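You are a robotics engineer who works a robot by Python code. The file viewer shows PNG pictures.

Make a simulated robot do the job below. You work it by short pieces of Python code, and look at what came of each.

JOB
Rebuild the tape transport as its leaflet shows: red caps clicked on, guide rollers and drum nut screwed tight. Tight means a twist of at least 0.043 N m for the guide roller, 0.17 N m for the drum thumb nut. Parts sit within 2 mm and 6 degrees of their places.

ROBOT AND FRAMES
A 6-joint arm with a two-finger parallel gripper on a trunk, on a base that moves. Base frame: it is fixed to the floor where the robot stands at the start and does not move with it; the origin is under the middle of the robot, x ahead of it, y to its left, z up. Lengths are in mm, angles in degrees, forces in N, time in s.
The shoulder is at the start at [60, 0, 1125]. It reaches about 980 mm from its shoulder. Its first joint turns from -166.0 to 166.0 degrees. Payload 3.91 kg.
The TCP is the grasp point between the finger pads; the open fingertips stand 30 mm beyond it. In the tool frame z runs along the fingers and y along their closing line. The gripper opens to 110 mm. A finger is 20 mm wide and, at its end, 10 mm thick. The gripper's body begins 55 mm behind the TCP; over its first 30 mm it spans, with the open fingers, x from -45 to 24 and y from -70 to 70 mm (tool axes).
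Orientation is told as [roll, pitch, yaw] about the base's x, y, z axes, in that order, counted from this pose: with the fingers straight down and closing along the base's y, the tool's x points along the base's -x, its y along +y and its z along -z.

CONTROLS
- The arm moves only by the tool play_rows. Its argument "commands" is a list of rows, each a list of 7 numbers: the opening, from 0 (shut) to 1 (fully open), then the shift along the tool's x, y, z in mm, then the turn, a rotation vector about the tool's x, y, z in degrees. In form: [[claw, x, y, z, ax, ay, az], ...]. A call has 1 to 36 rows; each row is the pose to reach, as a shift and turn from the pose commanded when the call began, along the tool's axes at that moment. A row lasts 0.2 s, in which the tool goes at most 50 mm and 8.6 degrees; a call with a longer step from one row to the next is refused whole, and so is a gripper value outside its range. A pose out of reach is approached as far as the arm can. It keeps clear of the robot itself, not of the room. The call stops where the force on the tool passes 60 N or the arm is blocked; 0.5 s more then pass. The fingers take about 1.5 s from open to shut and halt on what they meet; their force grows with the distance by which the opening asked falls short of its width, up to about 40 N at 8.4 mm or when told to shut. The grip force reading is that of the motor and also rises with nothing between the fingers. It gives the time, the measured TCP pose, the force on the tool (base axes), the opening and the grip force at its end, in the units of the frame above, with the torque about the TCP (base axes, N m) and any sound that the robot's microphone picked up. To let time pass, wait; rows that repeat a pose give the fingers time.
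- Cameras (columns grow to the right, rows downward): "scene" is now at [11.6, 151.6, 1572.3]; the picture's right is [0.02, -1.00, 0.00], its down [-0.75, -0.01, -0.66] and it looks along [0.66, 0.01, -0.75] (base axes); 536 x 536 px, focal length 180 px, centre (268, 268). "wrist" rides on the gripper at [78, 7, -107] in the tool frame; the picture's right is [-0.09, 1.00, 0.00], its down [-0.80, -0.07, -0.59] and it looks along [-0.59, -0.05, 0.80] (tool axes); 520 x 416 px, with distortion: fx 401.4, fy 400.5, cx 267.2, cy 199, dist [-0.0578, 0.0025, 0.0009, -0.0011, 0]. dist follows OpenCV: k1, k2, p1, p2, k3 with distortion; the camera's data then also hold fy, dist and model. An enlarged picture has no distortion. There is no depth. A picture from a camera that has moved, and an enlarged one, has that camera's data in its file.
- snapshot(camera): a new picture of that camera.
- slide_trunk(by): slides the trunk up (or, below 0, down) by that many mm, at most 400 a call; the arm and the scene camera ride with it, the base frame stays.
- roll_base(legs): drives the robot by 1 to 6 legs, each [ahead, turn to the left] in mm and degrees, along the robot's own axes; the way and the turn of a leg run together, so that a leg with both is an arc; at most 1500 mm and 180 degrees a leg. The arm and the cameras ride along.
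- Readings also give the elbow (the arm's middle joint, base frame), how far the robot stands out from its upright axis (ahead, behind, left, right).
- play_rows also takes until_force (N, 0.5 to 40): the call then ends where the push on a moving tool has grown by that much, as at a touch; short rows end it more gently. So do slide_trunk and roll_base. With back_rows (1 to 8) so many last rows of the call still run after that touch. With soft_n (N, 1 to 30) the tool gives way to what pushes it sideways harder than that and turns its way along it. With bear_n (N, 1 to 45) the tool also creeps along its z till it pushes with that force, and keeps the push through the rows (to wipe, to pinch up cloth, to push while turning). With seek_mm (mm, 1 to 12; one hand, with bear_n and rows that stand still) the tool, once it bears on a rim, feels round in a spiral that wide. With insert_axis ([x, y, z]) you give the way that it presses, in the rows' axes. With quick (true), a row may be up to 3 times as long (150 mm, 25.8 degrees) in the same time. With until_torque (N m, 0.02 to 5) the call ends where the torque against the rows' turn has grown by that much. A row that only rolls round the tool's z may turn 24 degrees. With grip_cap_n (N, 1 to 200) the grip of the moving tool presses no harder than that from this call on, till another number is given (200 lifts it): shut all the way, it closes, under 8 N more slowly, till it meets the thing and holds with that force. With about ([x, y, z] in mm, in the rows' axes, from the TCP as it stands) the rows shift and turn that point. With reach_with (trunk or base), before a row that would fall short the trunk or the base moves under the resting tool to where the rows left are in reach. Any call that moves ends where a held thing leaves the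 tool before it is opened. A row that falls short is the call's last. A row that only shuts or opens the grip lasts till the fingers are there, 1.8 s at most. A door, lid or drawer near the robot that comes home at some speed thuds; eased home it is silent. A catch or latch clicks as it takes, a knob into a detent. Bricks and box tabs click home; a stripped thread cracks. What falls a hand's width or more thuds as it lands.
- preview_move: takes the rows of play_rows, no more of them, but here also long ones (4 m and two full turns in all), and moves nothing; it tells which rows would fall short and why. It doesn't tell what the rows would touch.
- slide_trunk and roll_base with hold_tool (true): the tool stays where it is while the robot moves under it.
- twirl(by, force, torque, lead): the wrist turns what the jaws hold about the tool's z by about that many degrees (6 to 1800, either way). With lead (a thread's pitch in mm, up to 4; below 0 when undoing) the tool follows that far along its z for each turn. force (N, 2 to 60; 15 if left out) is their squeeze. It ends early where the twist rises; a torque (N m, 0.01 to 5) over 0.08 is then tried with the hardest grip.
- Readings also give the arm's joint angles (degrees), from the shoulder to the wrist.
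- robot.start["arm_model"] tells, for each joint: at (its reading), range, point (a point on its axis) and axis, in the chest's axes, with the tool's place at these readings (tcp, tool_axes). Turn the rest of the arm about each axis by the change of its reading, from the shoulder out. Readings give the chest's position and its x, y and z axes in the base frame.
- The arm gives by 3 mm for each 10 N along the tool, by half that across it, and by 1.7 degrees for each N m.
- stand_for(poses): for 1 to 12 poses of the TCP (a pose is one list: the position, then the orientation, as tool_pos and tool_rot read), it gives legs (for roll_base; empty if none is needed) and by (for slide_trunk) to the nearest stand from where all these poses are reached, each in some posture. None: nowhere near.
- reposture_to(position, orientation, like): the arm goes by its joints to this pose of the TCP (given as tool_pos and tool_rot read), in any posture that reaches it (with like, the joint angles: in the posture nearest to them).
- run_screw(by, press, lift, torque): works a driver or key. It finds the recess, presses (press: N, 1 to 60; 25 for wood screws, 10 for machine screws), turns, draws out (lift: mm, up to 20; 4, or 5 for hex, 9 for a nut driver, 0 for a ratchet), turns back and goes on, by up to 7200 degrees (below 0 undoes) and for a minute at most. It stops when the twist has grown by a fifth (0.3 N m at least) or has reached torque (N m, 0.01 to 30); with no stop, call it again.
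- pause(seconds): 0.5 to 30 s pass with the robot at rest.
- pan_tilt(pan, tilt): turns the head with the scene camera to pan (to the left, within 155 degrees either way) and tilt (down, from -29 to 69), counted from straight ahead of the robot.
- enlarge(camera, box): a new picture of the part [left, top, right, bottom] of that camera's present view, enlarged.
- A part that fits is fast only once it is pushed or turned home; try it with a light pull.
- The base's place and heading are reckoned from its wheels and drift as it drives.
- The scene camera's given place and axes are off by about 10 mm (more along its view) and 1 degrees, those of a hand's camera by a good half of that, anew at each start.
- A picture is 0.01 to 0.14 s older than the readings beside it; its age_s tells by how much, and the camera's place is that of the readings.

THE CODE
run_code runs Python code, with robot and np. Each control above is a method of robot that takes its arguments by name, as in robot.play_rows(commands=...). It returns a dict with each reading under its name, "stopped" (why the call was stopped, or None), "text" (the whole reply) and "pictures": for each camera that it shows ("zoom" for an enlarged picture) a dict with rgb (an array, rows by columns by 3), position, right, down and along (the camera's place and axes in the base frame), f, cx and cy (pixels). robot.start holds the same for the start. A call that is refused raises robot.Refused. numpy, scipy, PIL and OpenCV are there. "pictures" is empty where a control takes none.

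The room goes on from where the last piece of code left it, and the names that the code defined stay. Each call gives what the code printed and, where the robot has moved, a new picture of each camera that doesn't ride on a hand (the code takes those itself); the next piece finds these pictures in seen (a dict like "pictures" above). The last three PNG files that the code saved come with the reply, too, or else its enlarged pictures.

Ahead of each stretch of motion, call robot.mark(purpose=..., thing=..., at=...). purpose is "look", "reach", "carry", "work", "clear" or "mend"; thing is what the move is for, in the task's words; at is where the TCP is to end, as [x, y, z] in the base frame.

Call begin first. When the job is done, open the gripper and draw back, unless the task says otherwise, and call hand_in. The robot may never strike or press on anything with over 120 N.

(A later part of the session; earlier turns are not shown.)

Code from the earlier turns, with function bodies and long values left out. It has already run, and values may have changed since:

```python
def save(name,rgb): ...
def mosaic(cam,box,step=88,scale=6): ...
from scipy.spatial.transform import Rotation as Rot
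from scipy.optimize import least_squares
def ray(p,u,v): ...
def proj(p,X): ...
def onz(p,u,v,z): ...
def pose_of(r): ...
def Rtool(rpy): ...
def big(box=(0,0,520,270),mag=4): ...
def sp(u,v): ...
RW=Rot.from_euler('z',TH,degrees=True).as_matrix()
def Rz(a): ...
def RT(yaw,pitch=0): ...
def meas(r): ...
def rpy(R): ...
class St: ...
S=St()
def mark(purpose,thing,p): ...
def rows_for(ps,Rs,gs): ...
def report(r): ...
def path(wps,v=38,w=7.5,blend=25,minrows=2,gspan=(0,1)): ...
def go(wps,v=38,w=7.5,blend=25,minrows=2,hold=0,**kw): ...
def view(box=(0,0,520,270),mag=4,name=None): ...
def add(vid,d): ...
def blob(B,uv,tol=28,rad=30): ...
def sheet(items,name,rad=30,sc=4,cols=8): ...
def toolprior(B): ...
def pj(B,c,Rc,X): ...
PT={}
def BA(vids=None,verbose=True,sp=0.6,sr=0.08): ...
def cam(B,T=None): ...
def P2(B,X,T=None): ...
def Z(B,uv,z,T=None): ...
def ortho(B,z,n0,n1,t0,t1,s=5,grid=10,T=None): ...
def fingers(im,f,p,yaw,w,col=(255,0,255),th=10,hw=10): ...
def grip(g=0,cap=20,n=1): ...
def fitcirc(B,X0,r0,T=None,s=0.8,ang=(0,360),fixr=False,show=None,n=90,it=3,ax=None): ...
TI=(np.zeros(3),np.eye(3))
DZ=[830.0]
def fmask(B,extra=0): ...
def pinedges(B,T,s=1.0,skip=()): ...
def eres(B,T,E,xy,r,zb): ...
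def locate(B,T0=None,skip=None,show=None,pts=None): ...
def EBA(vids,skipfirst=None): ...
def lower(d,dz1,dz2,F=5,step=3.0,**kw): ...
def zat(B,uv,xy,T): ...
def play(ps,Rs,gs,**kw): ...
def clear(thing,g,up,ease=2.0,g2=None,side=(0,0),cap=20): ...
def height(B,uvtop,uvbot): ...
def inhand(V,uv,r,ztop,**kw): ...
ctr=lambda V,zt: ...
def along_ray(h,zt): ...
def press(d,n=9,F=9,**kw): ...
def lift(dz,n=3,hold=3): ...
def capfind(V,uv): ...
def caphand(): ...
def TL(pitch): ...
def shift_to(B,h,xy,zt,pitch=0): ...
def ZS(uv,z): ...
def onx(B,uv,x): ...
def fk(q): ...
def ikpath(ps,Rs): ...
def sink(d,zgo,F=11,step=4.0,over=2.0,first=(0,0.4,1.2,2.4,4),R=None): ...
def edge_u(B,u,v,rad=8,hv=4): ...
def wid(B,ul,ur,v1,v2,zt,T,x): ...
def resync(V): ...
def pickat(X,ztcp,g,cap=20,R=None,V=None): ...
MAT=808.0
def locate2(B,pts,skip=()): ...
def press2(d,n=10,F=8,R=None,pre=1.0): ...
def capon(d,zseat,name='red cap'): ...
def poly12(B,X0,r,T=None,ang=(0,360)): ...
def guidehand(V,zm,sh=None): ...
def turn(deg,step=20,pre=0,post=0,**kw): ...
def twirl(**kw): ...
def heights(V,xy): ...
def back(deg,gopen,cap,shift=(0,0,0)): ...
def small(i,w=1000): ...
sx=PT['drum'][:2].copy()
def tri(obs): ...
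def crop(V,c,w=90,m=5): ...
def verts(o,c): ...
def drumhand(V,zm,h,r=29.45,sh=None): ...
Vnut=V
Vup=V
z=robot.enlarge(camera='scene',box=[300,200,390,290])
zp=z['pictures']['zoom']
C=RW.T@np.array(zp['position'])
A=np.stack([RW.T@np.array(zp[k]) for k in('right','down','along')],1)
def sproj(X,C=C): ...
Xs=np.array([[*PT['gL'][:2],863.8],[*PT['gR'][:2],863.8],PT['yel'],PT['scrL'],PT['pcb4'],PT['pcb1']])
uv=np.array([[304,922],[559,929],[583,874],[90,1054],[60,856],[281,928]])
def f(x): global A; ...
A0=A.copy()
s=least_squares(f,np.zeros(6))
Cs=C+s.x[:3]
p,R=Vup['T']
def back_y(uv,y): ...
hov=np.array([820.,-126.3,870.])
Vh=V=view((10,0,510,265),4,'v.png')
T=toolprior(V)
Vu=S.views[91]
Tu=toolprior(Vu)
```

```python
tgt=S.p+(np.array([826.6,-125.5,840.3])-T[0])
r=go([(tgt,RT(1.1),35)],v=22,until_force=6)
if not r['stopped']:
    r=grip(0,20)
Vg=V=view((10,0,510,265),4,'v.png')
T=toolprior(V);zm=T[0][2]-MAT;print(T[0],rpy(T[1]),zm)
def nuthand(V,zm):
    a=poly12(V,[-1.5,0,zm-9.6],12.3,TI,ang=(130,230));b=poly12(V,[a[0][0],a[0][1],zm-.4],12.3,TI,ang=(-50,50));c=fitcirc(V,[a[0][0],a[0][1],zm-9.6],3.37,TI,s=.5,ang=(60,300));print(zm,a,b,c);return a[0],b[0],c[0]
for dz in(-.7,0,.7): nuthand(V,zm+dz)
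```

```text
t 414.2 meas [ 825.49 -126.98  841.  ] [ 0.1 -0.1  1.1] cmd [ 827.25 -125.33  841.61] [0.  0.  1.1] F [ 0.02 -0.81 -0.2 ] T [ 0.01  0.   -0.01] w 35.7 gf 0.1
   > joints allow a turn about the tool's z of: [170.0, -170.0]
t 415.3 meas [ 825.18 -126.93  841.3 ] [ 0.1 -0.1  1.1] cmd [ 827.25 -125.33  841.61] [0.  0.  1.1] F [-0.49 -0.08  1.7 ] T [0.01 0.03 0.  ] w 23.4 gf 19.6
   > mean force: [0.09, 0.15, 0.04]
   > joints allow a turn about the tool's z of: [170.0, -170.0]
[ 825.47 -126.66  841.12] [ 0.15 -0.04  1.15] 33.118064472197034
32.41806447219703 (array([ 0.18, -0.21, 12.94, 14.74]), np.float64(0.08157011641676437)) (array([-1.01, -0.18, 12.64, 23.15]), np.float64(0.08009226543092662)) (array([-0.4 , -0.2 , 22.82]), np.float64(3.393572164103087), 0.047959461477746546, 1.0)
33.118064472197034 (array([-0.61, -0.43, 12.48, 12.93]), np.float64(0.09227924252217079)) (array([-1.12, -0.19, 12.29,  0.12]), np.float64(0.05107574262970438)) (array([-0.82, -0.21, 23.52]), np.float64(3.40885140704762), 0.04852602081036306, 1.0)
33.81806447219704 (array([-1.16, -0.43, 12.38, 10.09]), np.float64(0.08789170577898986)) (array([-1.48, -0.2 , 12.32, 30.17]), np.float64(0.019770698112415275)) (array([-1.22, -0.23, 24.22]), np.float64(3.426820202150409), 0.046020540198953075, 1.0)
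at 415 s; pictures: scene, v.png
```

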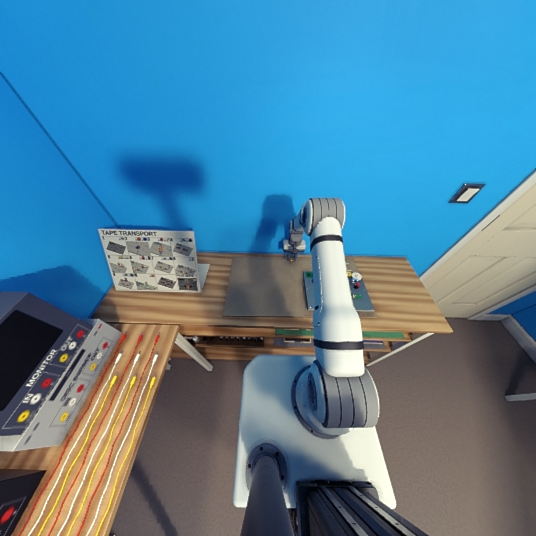

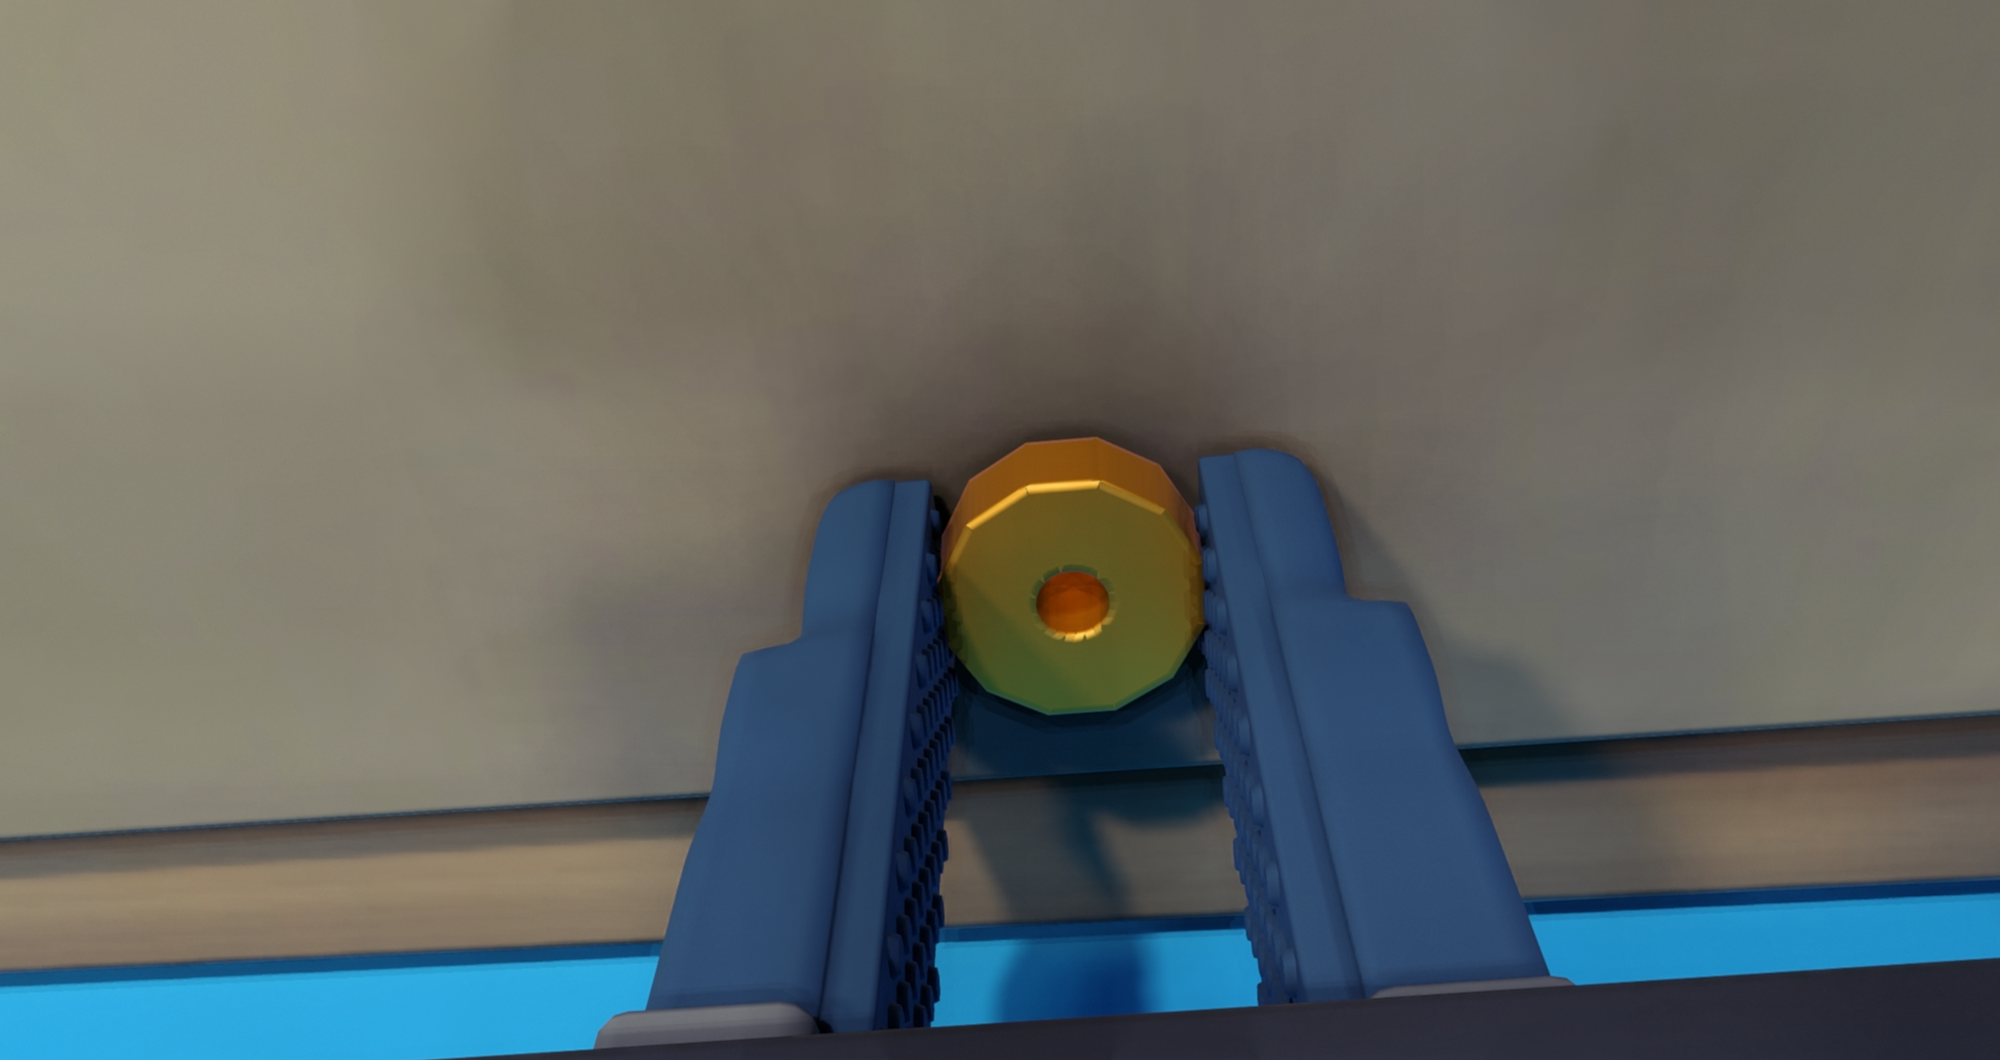

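```python
def nutfit(V,T,uvb,uvt,z0,sgn):
    """corner picks: foot corners (near side) and top corners (far side); apothem a, height 10"""
    pass
save('c.png',np.hstack([crop(Vh,(1078,515),150,3),crop(V,(1072,575),150,3)]))
```

```text
at 415 s; pictures: c.png
```

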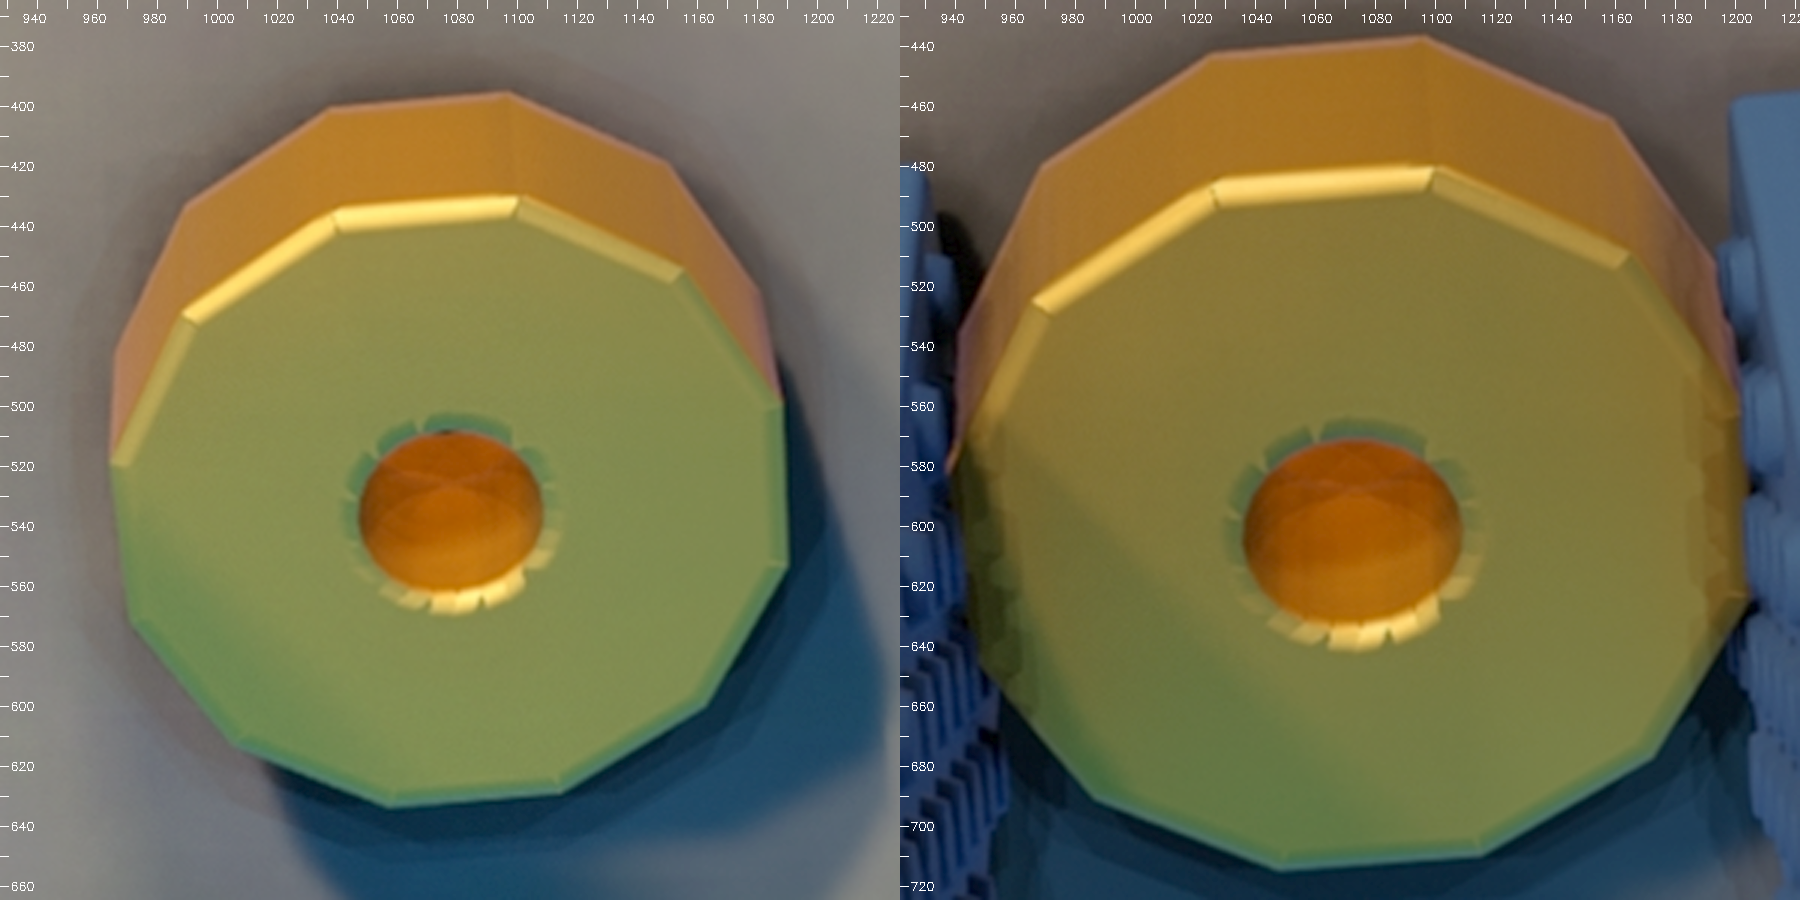

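```python
def nutpts(x,R,H):
    o=[]
    for angs,z in(((-45,-15,15,45),0),((-135,-165,165,135),-H),((-45,-15,15,45),-H)):
        a=np.radians(np.array(angs)+x[3]);o.append(np.c_[x[0]+R*np.cos(a),x[1]+R*np.sin(a),np.full(4,x[2]+z)])
    return np.vstack(o)
u1=np.array([(989,433),(1037,401),(1097,395.5),(1149,418),(1006,613),(1057,634),(1114,629),(1163,600),(987,469),(1038,433),(1101,429),(1155,453)],float)
u2=np.array([(968,479.5),(1025,443),(1097,437),(1158,464),(986,691),(1048,715),(1115,709.5),(1173,677),(965,524),(1026,484),(1100,479),(1164,508)],float)
z1=toolprior(Vh)[0][2]-MAT-.45;z2=zm-.45
def f(x): return np.r_[(P2(Vh,nutpts(x[:4],x[8],x[9]),TI)-u1).ravel()/.6,(P2(V,nutpts(x[4:8],x[8],x[9]),TI)-u2).ravel()/.6,(x[2]-z1)/.6,(x[6]-z2)/.6,(x[2]-x[6]-28.4)/.3]
s=least_squares(f,[-8,0,z1,0,-1,0,z2,0,12.7,9.1]);print(s.x,np.abs(s.fun).max(),s.fun[-3:],np.sqrt(np.diag(np.linalg.inv(s.jac.T@s.jac))).round(2));NUT=s.x.copy()
```

```text
[-8.92  0.52 60.62 -0.34 -0.71 -0.19 32.13  0.08 12.85  8.9 ] 2.8531746926836377 [ 0.64 -0.89  0.29] [0.23 0.02 0.45 0.09 0.23 0.02 0.41 0.08 0.04 0.07]
at 415 s; pictures: none, as the robot has not moved
```

```python
zm=32.85;R=RT(120);hov=np.array([679.3,-328.0,915.0])
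mark('carry','drum thumb nut',[sx[0],sx[1],902])
r=go([(S.p+[-8,-1,24],None,None),(np.array([785,-160,905.]),RT(8),None),(np.array([745,-230,926.]),RT(50),None),(hov+[5,10,9],RT(116),None),(hov,R,None)],v=36,w=7.8,blend=25,hold=1)
V=view((10,0,510,265),4,'v.png')
Tp=toolprior(V);print(Tp[0],rpy(Tp[1]))
for k in('pcb1','pcb2','pcb3','pcb4','reelL','bL1','ch1','ch2','yel','scrL'):print(k,P2(V,PT[k][None],Tp).round())
```

```text
t 419.6 meas [ 677.57 -329.93  914.6 ] [  0.    0.  119.9] cmd [ 679.3 -328.   915. ] [  0.   0. 120.] F [ 0.07  0.76 -0.9 ] T [0.   0.04 0.03] w 23.5 gf 19.4
   > joints allow a turn about the tool's z of: [310.0, -30.0]
[ 677.83 -329.79  914.85] [ -0.01   0.08 120.02]
pcb1 [[845. 640.]]
pcb2 [[583. 538.]]
pcb3 [[ 647. 1054.]]
pcb4 [[426. 987.]]
reelL [[1530.  983.]]
bL1 [[1387. 1061.]]
ch1 [[554. 868.]]
ch2 [[653. 901.]]
yel [[1146. -590.]]
scrL [[1001. 1158.]]
at 420 s; pictures: scene, v.png
```

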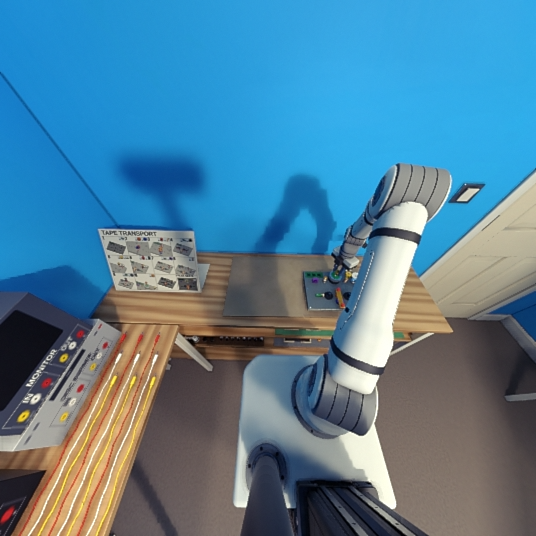

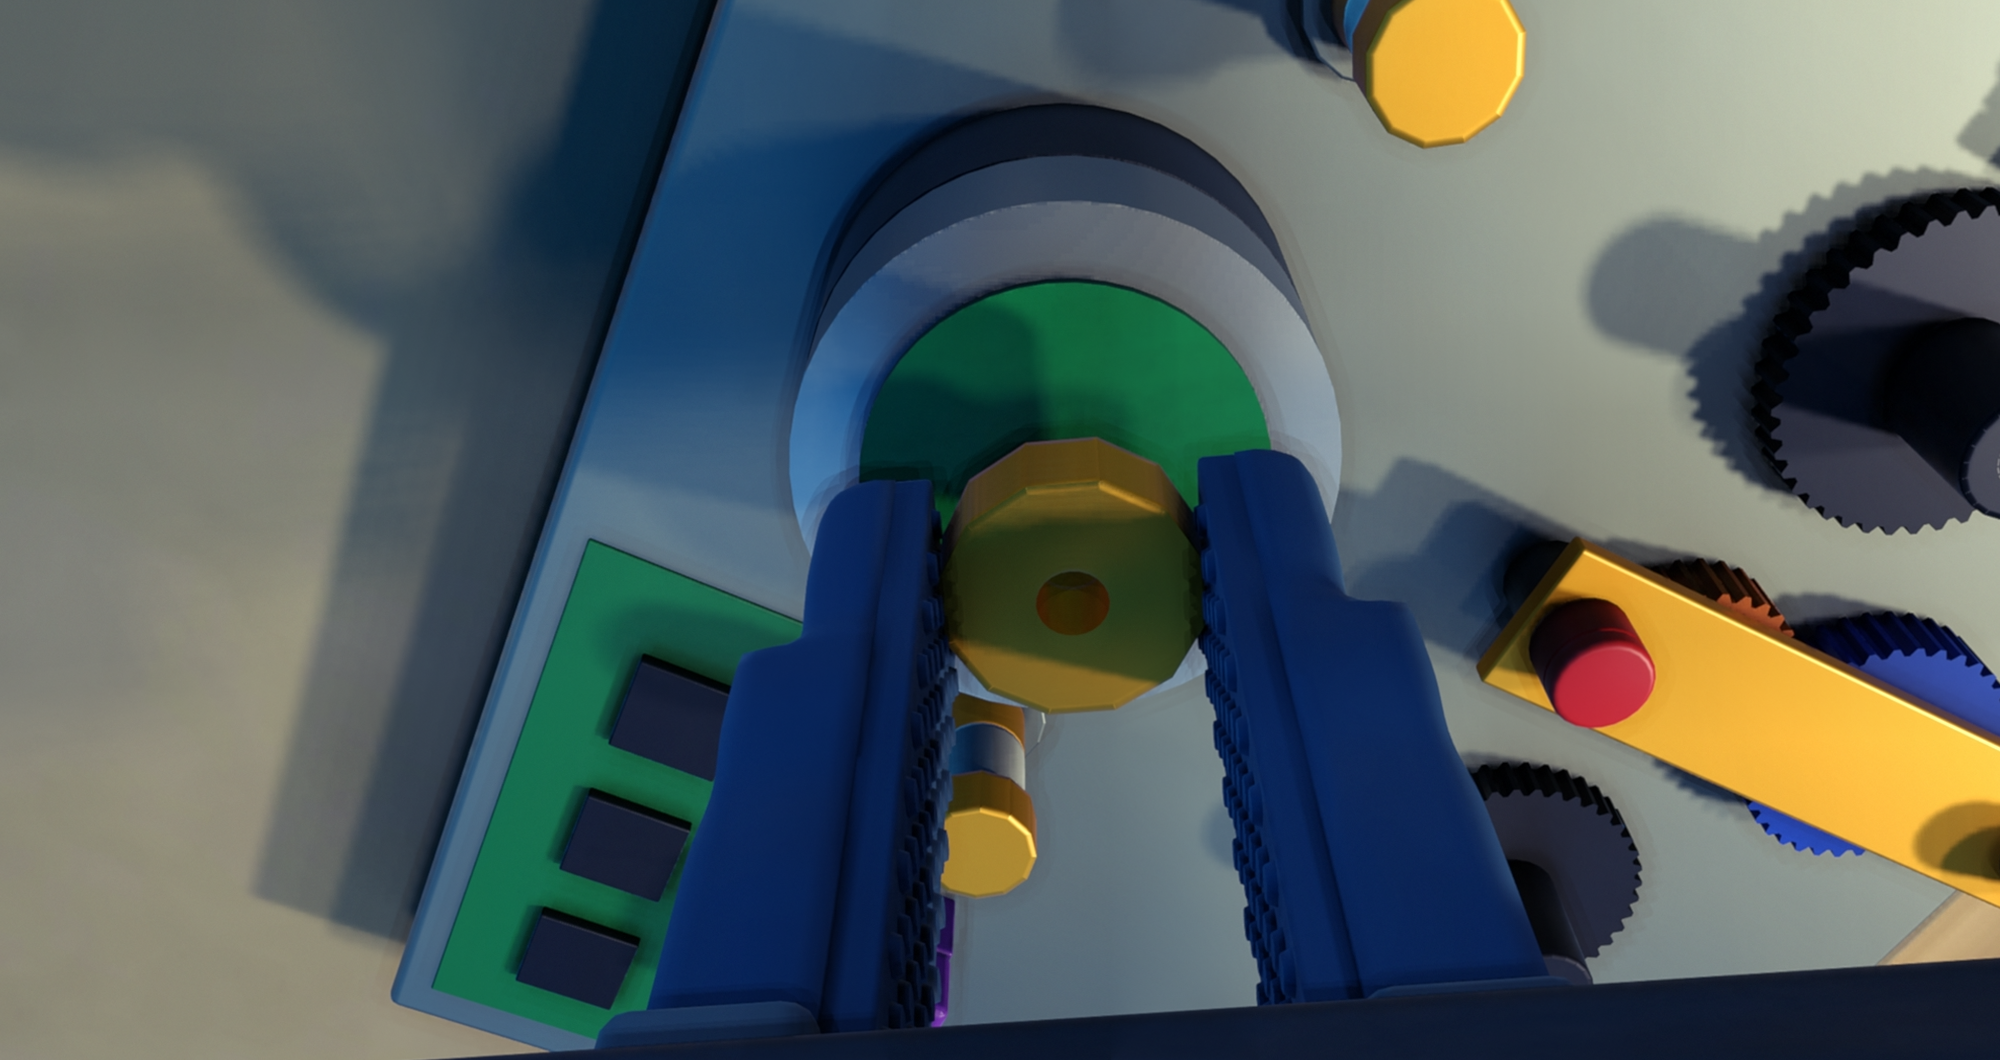

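```python
PT['gLt']=np.array([*PT['gL'][:2],DZ[0]+33.7]);PT['gRt']=np.array([*PT['gR'][:2],DZ[0]+33.7])
oR=poly12(V,PT['gRt'],7.4,Tp,ang=(60,330));oL=poly12(V,PT['gLt']-[.6,0,0],7.4,Tp,ang=(75,290));print(oR,oL)
uR=P2(V,np.array([[oR[0][0],oR[0][1],DZ[0]+33.7]]),Tp)[0];uL=P2(V,np.array([[oL[0][0],oL[0][1],DZ[0]+33.7]]),Tp)[0];print(uR,uL)
locate2(V,{'pcb2':(588.5,539),'pcb4':(432,988),'ch1':(559.5,869),'ch2':(659,901),'gRt':tuple(uR),'gLt':tuple(uL)})
print('upper drum',fitcirc(V,[*sx,DZ[0]+35.2],29.45,ang=(215,385),s=1),'green',fitcirc(V,[*sx,DZ[0]+35.4],21.9,ang=(235,365),s=1))
print('from previous view',(Vup['T'][0]+Vup['T'][1]@[.27,-.11,16.7]))
d=shift_to(V,(-.85,-.19),sx,zm);print(d,V['T'][0][2]-zm)
```

```text
(array([ 663.33, -380.35,    6.93,    2.52]), np.float64(0.045246031665092)) (array([ 664.65, -276.56,    7.12,    6.89]), np.float64(0.04875669661511317))
[1445.07   68.56] [979.23 852.95]
locate 97 n 0 pins 0 med nan inl nan T-prior [ 1.14 -0.3   0.23  0.05  0.02  0.1 ] sd [0.11 0.11 0.2 ] T [ 678.97 -330.08  915.08] [ -0.02   0.02 120.12] T-cmd [-0.33 -2.08  0.08]
[[2.2, 2.2], [-0.1, -0.9], [0.9, 0.5], [-0.5, 1.3], [-0.8, -2.3], [-1.7, 0.2]]
upper drum (array([ 678.65, -328.76,  865.01]), np.float64(29.513098371444023), 0.020100723260968678, 1.0) green (array([ 678.64, -329.09,  865.21]), np.float64(21.68951433866524), 0.042071175733029875, 0.6888888888888889)
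from previous view [ 678.35 -328.75  865.23]
[-0.5   0.49] 882.2302284024536
at 420 s; pictures: none, as the robot has not moved
```

```python
r=press2((-0.35,0.5),8,F=4,pre=3.2)
V=view((10,0,510,265),4,'v.png');print(V['mp'],V['mp'][2]+.3-zm)
```

```text
t 420.2 meas [ 678.36 -328.66  910.8 ] [  0.    0.  119.8] cmd [ 678.95 -327.5   911.8 ] [  0.   0. 120.] F [ 0.69 -0.82 -0.1 ] T [-0.02 -0.02  0.04] w 23.5 gf 19.5
   > joints allow a turn about the tool's z of: [310.0, -30.0]
t 421.9 meas [ 678.57 -329.11  910.1 ] [  0.    0.  119.8] cmd [ 678.95 -327.5   910.1 ] [  0.   0. 120.] F [-1.09  1.15  3.5 ] T [0.06 0.03 0.  ] w 23.5 gf 18.9
   > mean force: [-0.89, 0.82, 3.02]
   > joints allow a turn about the tool's z of: [310.0, -30.0]
[ 678.57 -329.11  910.1 ] 877.55
at 422 s; pictures: scene, v.png
```

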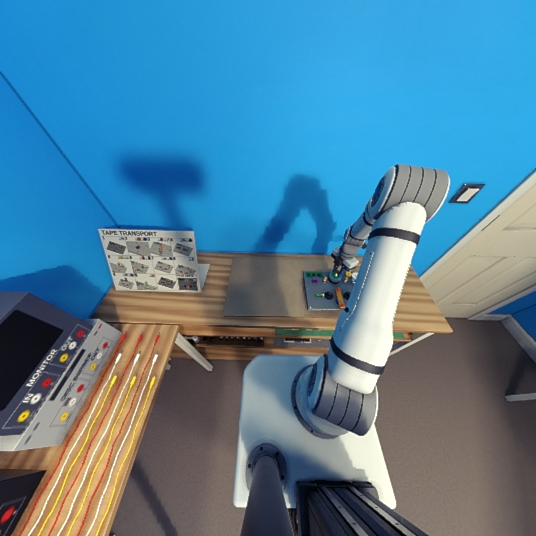

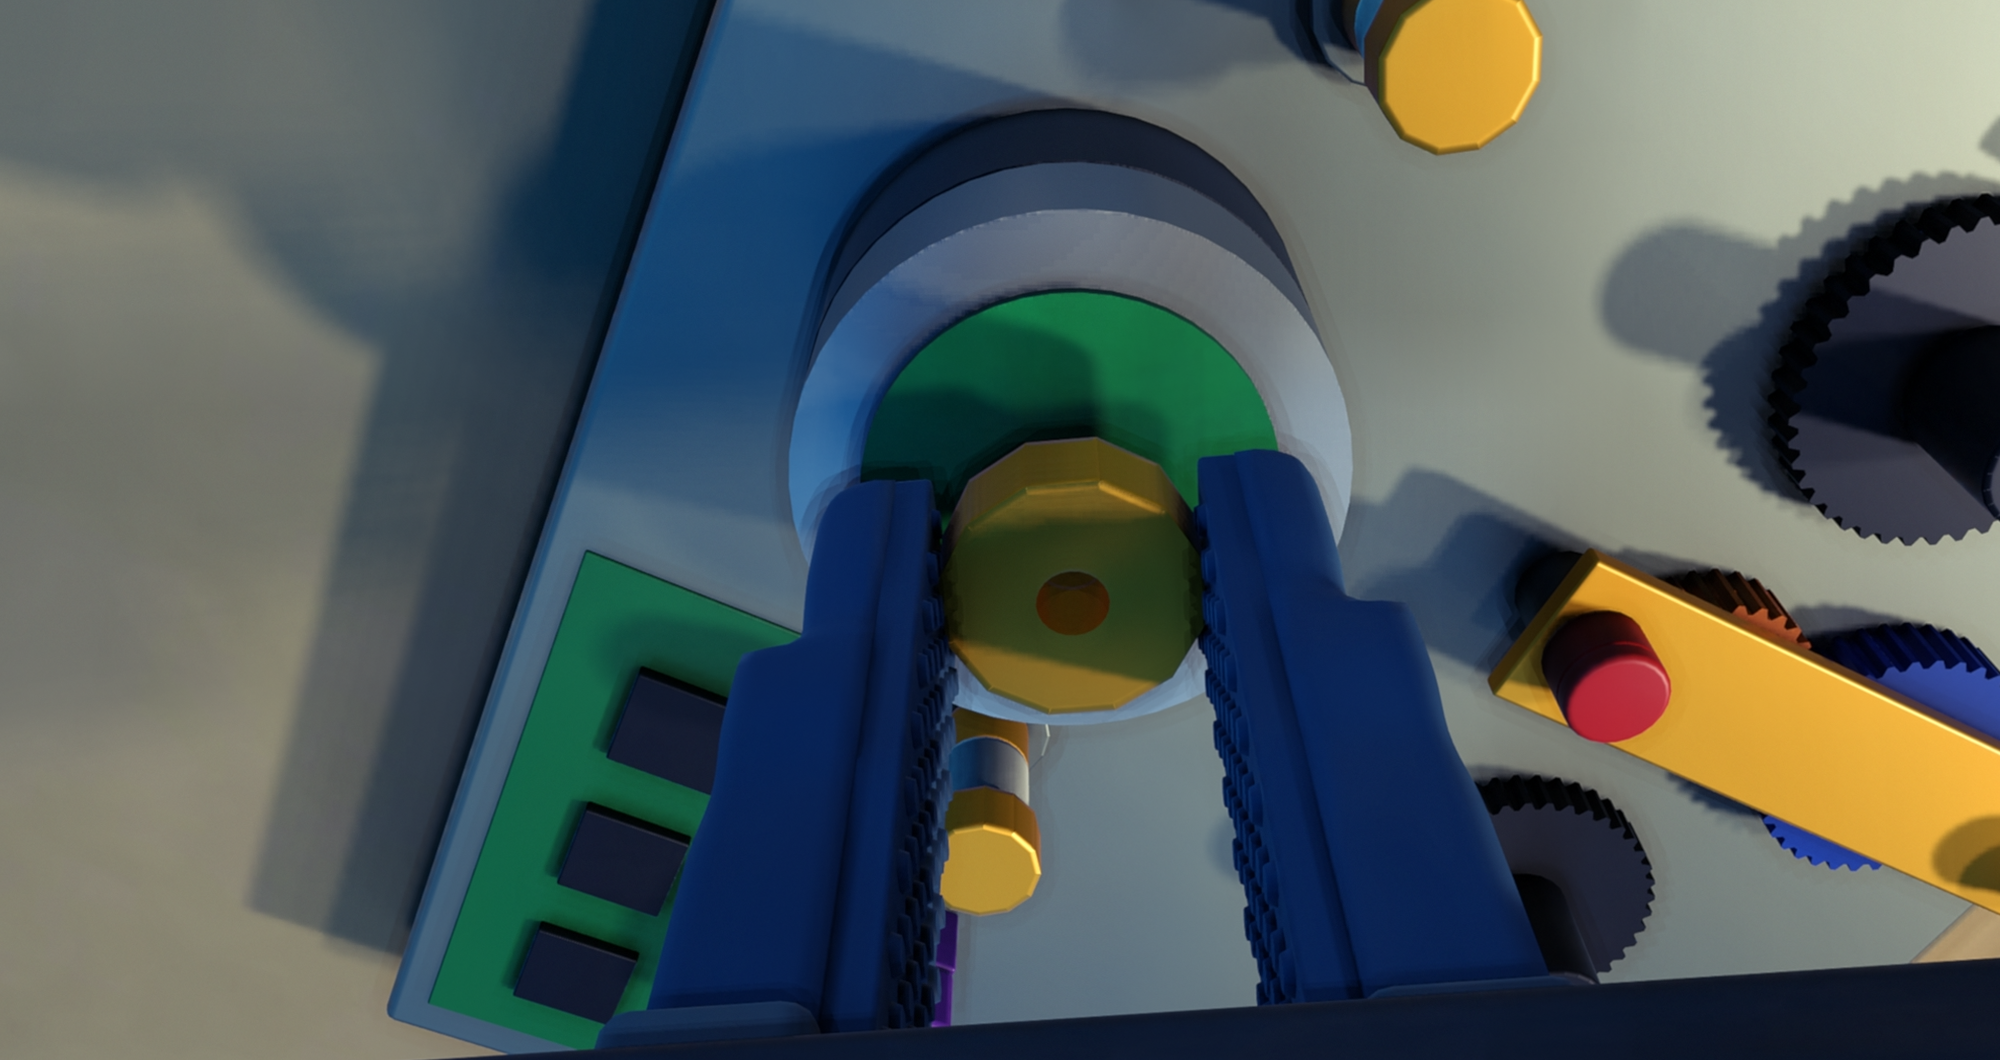

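```python
def locnut(V,pts,yaw=120):
    Tp=toolprior(V);oR=poly12(V,PT['gRt']+[-.5,0,0],7.3,Tp,ang=(60,330));oL=poly12(V,PT['gLt']-[.5,0,0],7.3,Tp,ang=(75,290));print(oR,oL)
    uR=P2(V,np.array([[oR[0][0],oR[0][1],DZ[0]+33.7]]),Tp)[0];uL=P2(V,np.array([[oL[0][0],oL[0][1],DZ[0]+33.7]]),Tp)[0]
    locate2(V,dict(pts,gRt=tuple(uR),gLt=tuple(uL)))
locnut(V,{'pcb2':(586,550.5),'pcb4':(428.5,1002.5),'ch1':(557.5,883),'ch2':(657.5,915.5)})
print('upper drum',fitcirc(V,[*sx,DZ[0]+35.2],29.45,ang=(215,385),s=1))
d=shift_to(V,(-.85,-.19),sx,zm);print(d,V['T'][0][2]-zm)
save('c.png',np.hstack([crop(S.views[-2],(1072,575),150,3),crop(V,(1072,575),150,3)]))
```

```text
(array([ 664.31, -380.14,    6.97,   32.5 ]), np.float64(0.03649291918755493)) (array([ 665.68, -276.62,    7.13,    6.07]), np.float64(0.043705393029771056))
locate 98 n 0 pins 0 med nan inl nan T-prior [ 0.31 -0.56  0.74  0.07  0.01  0.12] sd [0.11 0.11 0.2 ] T [ 679.16 -329.53  911.12] [ -0.05  -0.04 120.02] T-cmd [ 0.21 -2.03  1.02]
[[1.5, 2.1], [0.0, -0.5], [0.6, 0.9], [0.1, 1.2], [-0.6, -2.2], [-1.2, -0.3]]
upper drum (array([ 678.64, -328.73,  865.01]), np.float64(29.51334941988387), 0.020021964992587016, 1.0)
[-0.69 -0.1 ] 878.2742624611076
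at 422 s; pictures: c.png
```

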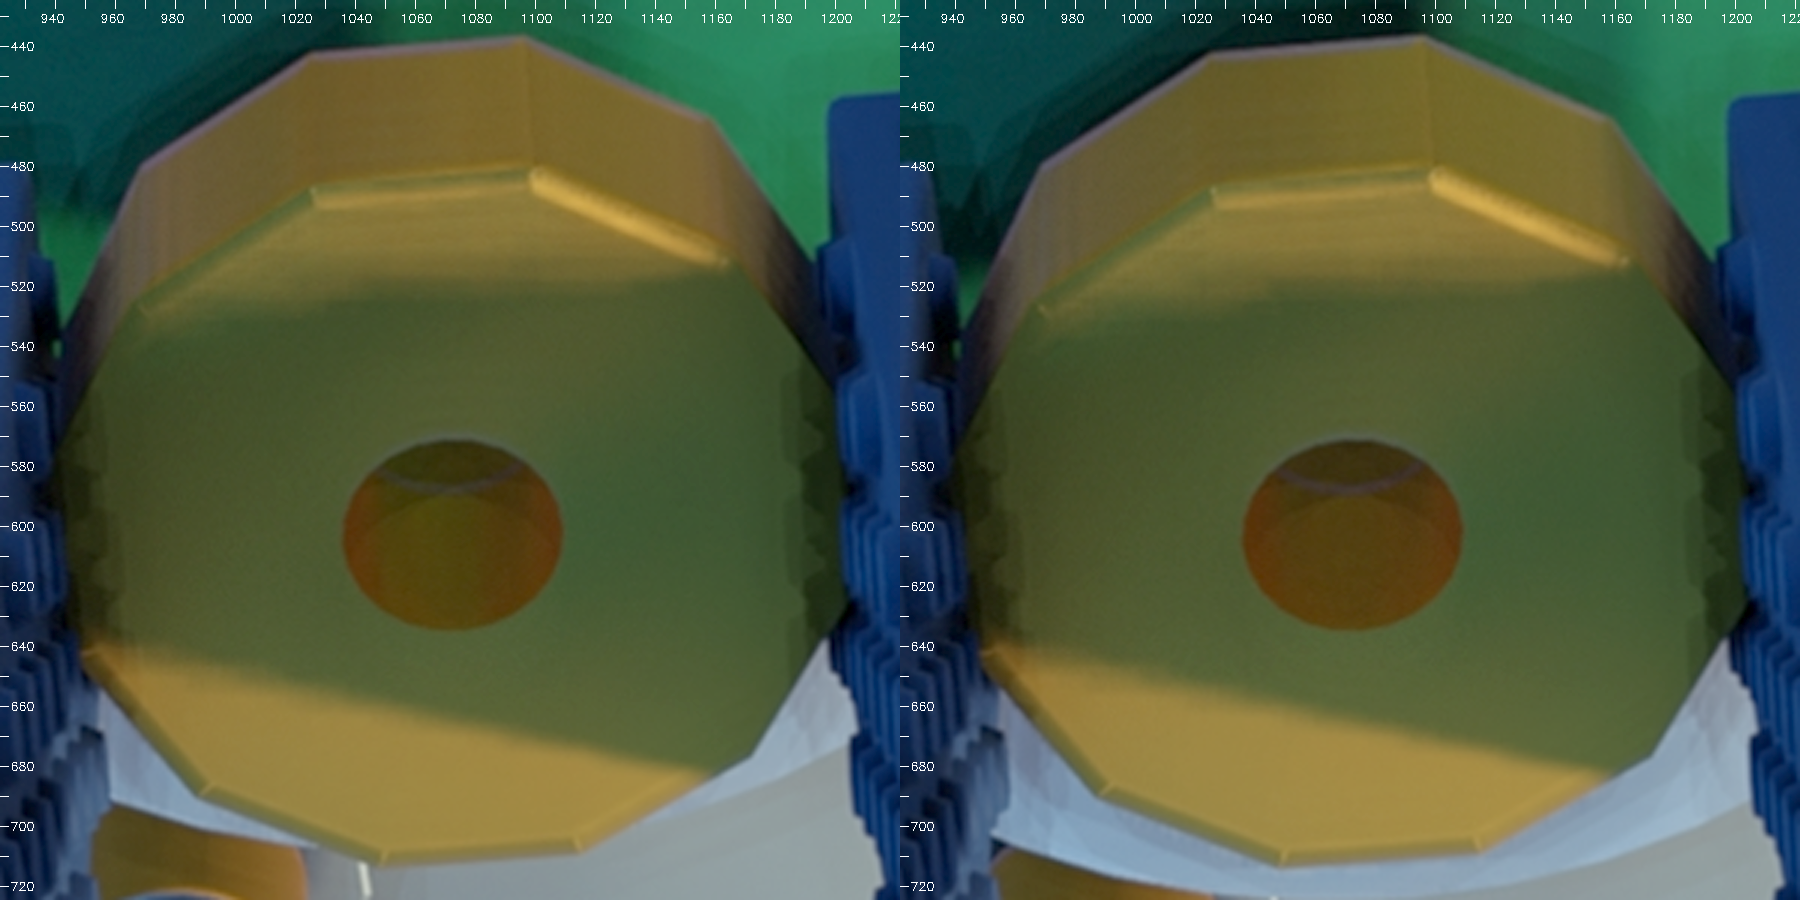

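```python
p,R=Vup['T'];tip=fitcirc(Vup,[0.2,-.1,p[2]-877.48],1.95,TI,s=.5);print('tip in tool',tip)
rel=(R@(tip[0]-np.array([.26,-.11,16.7])))[:2];print('shaft - drum',rel)
dc=fitcirc(V,[*sx,865.23],29.45,ang=(215,385),s=1)[0];sh_=dc[:2]+rel;print('shaft in this view',sh_)
uv=P2(V,np.array([[-.71-.24,-.19,32.13+.45]]),TI)[0]
for x0,z0 in((-.71,32.13),):
    uv=P2(V,np.array([[x0,-.19,z0]]),TI)[0]
    for zb in(877.5,877.0,876.5): 
        q=np.array(Z(V,uv,zb+.45,V['T'])).reshape(-1);print(zb,q[:2],'nut - shaft',q[:2]-sh_,'vs PT',q[:2]-sx,'depth of foot',V['T'][0][2]-zb)
```

```text
tip in tool (array([ 0.22, -0.02,  4.45]), np.float64(1.9814952036128828), 0.027187144393040263, 0.8888888888888888)
shaft - drum [-0.06  0.05]
shaft in this view [ 678.64 -328.78]
877.5 [ 678.71 -328.28] nut - shaft [0.07 0.5 ] vs PT [0.49 0.49] depth of foot 33.624262461107605
877.0 [ 678.58 -328.04] nut - shaft [-0.06  0.74] vs PT [0.36 0.73] depth of foot 34.124262461107605
876.5 [ 678.45 -327.8 ] nut - shaft [-0.19  0.99] vs PT [0.23 0.97] depth of foot 34.624262461107605
at 422 s; pictures: none, as the robot has not moved
```

```python
r=press((-0.2,-0.65),8,F=4)
V=view((10,0,510,265),4,'v.png');print(V['mp'],V['mp'][2]+.3-zm)
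```

```text
t 423.7 meas [ 678.19 -329.81  912.1 ] [  0.    0.  119.8] cmd [ 678.75 -328.15  912.1 ] [  0.   0. 120.] F [-1.03 -0.02  3.2 ] T [0.02 0.02 0.02] w 23.5 gf 19.1
   > mean force: [-0.34, 0.53, 3.47]
   > joints allow a turn about the tool's z of: [310.0, -30.0]
[ 678.19 -329.81  912.1 ] 879.55
at 424 s; pictures: scene, v.png
```

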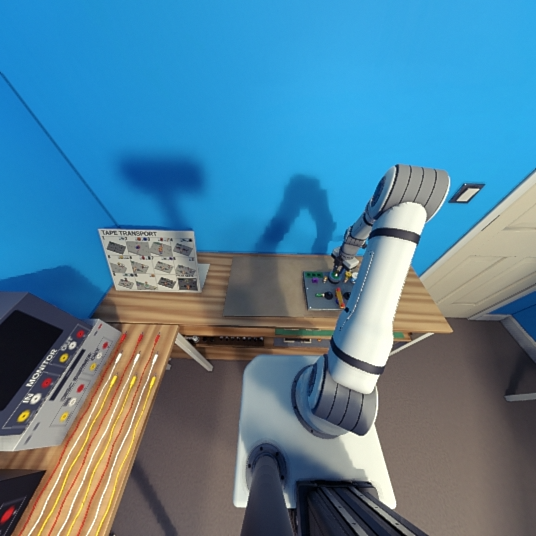

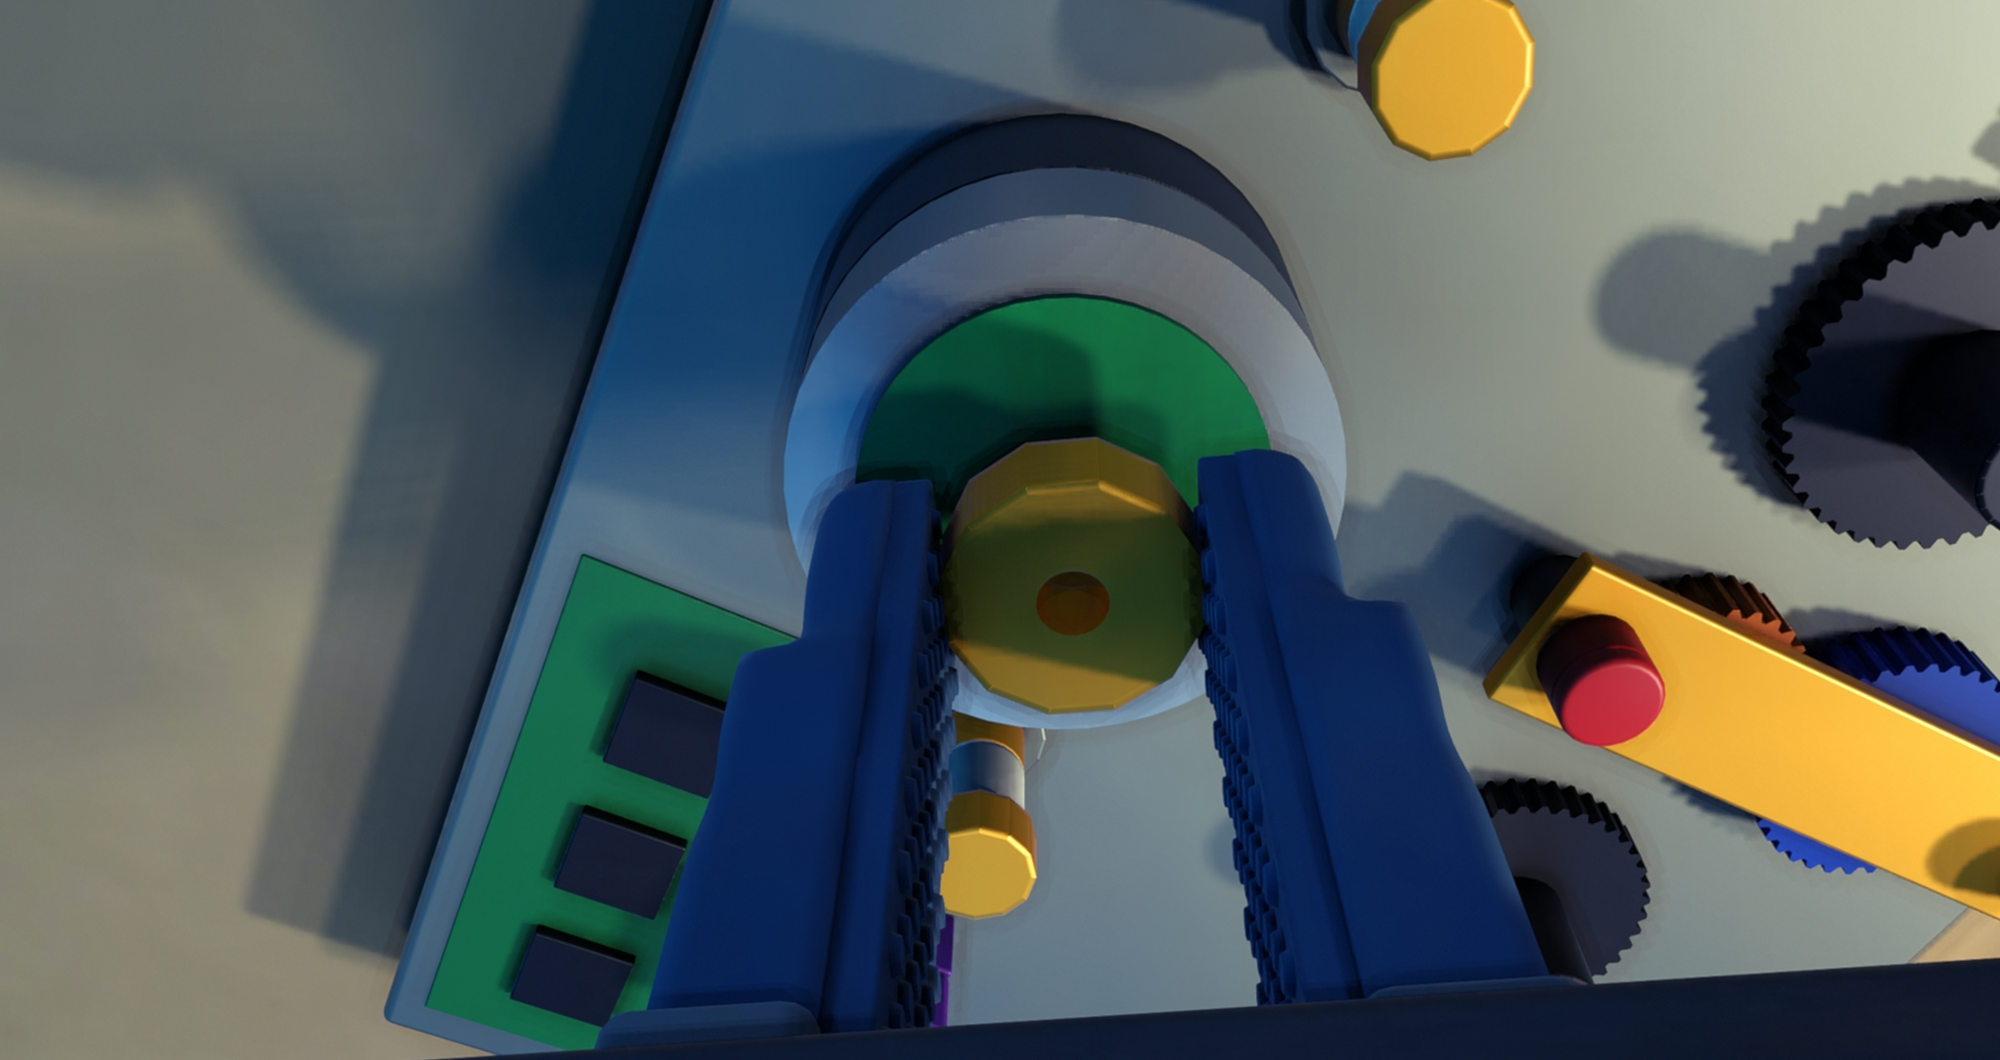

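```python
def nutoff(V,pts):
    locnut(V,pts)
    dc=fitcirc(V,[*sx,865.23],29.45,ang=(215,385),s=1);print(dc);sh_=dc[0][:2]+rel
    uv=P2(V,np.array([[-.71,-.19,32.13]]),TI)[0]
    for zb in(878.3,877.5,877.0,876.5): 
        q=np.array(Z(V,uv,zb+.45,V['T'])).reshape(-1);print(zb,q[:2],'nut - shaft',q[:2]-sh_,'vs PT',q[:2]-sx,'depth of foot',V['T'][0][2]-zb)
nutoff(V,{'pcb2':(582,554.5),'pcb4':(425.5,1005.5),'ch1':(554.5,886),'ch2':(654,918.5)})
# drum size in the three pictures: tells the height change without the landmarks
for B in S.views[-3:]:
    T0=(np.array([679.,-329.7,911.]),RT(120));o=fitcirc(B,[*sx,865.23-(4 if B is S.views[-3] else 0)],29.45,T0,ang=(215,385,60,90),s=1.5);print(o)
print(S.r['text'])
```

```text
(array([ 663.71, -380.84,    7.27,    2.47]), np.float64(0.01511556786736401)) (array([ 664.8 , -276.15,    7.21,    6.43]), np.float64(0.04523585072615166))
locate 99 n 0 pins 0 med nan inl nan T-prior [ 0.62  0.21 -0.69  0.02  0.01  0.04] sd [0.11 0.11 0.2 ] T [ 678.76 -330.06  911.03] [ -0.05   0.02 120.01] T-cmd [ 0.01 -1.91 -1.07]
[[1.5, 1.2], [-0.2, -0.9], [0.1, 0.6], [0.1, 0.9], [-0.4, -0.8], [-1.2, -0.8]]
(array([ 678.63, -328.73,  865.23]), np.float64(29.4492360911152), 0.018999463185487286, 1.0)
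878.3 [ 678.56 -329.27] nut - shaft [-0.01 -0.59] vs PT [ 0.34 -0.5 ] depth of foot 32.729915111962214
877.5 [ 678.36 -328.89] nut - shaft [-0.21 -0.21] vs PT [ 0.13 -0.12] depth of foot 33.52991511196217
877.0 [ 678.23 -328.64] nut - shaft [-0.34  0.04] vs PT [0.   0.12] depth of foot 34.02991511196217
876.5 [ 678.1 -328.4] nut - shaft [-0.47  0.28] vs PT [-0.13  0.37] depth of foot 34.52991511196217
(array([ 678.74, -328.51,  861.23]), np.float64(29.4444284558948), 0.05151894978584792, 0.55)
(array([ 678.54, -329.08,  865.23]), np.float64(29.454077235793314), 0.04694248617004426, 0.6277777777777778)
(array([ 678.84, -328.41,  865.23]), np.float64(29.427110495691537), 0.05067736306139281, 0.5666666666666667)
clock: 423.7
tool_pos: [753.6, 28.5, 912.1]
tool_rot: [0.0, 0.0, 147.9]
wrist_force: [-0.9, -0.5, 3.2]
mean force: [-0.34, 0.53, 3.47]
wrist_torque: [0.01, 0.03, 0.02]
gripper_width: 23.5
gripper_force: 19.1
joint angles: [20.3, 41.5, 0.0, 103.9, -0.1, 34.5, -140.2]
elbow: [516.3, -2.7, 1400.3]
joints allow a turn about the tool's z of: [310.0, -30.0]
trunk travel left (down, up): [-550.0, 60.0]
robot x, y, heading: [170.5, -71.3, 28.0]
stands out: [622.0, 260.0, 263.0, 283.0]
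chest position: [171.5, -71.4, 1124.9]
chest axes: [[0.8817, 0.4718, 0.0001], [-0.4718, 0.8817, -0.0001], [-0.0001, 0.0, 1.0]]
head pan, tilt: [1.0, 48.8]
stops so far: 1
at 424 s; pictures: none, as the robot has not moved
```

```python
def turn_about(deg,ax,step=15,shift=(0,0),**kw):
    R0_=S.R.copy();sh=R0_.T@np.array([shift[0],shift[1],0.]);ax=np.array([ax[0],ax[1],0.])
    def mk(step):
        an=[4.]+list(np.linspace(4,deg,int(np.ceil((deg-4)/step))+1)[1:])
        return [[0,float(sh[0]),float(sh[1]),0,0,0,float(a)] for a in an]
    try: r=robot.play_rows(commands=mk(step),about=[float(x) for x in ax],**kw)
    except robot.Refused as e:
        print('refused',e);r=robot.play_rows(commands=mk(8.4),about=[float(x) for x in ax],**kw)
    S.r=r;mp,mR=meas(r);a=deg
    if r['stopped']: a=Rot.from_matrix(R0_.T@mR).as_rotvec(degrees=True)[2]%360
    S.R=R0_@Rz(a);S.p=S.p+R0_@(sh+ax)-S.R@ax;S.p[2]=mp[2];report(r);return r
mark('work','drum thumb nut',[sx[0],sx[1],900])
r=turn_about(270,(-1.15,-.19),15,shift=(0.2,0.25),bear_n=4,until_torque=0.08)
V=view((10,0,510,265),4,'v.png');print(V['mp'])
```

```text
t 428.0 meas [ 678.78 -328.08  909.9 ] [  -0.2    0.2 -150.1] cmd [ 679.63 -326.4   909.9 ] [   0.    0. -150.] F [ 0.98 -0.29  3.4 ] T [ 0.01 -0.02  0.01] w 23.5 gf 18.6
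   > joints allow a turn about the tool's z of: [40.0, -300.0]
[ 678.78 -328.08  909.9 ]
at 428 s; pictures: scene, v.png
```

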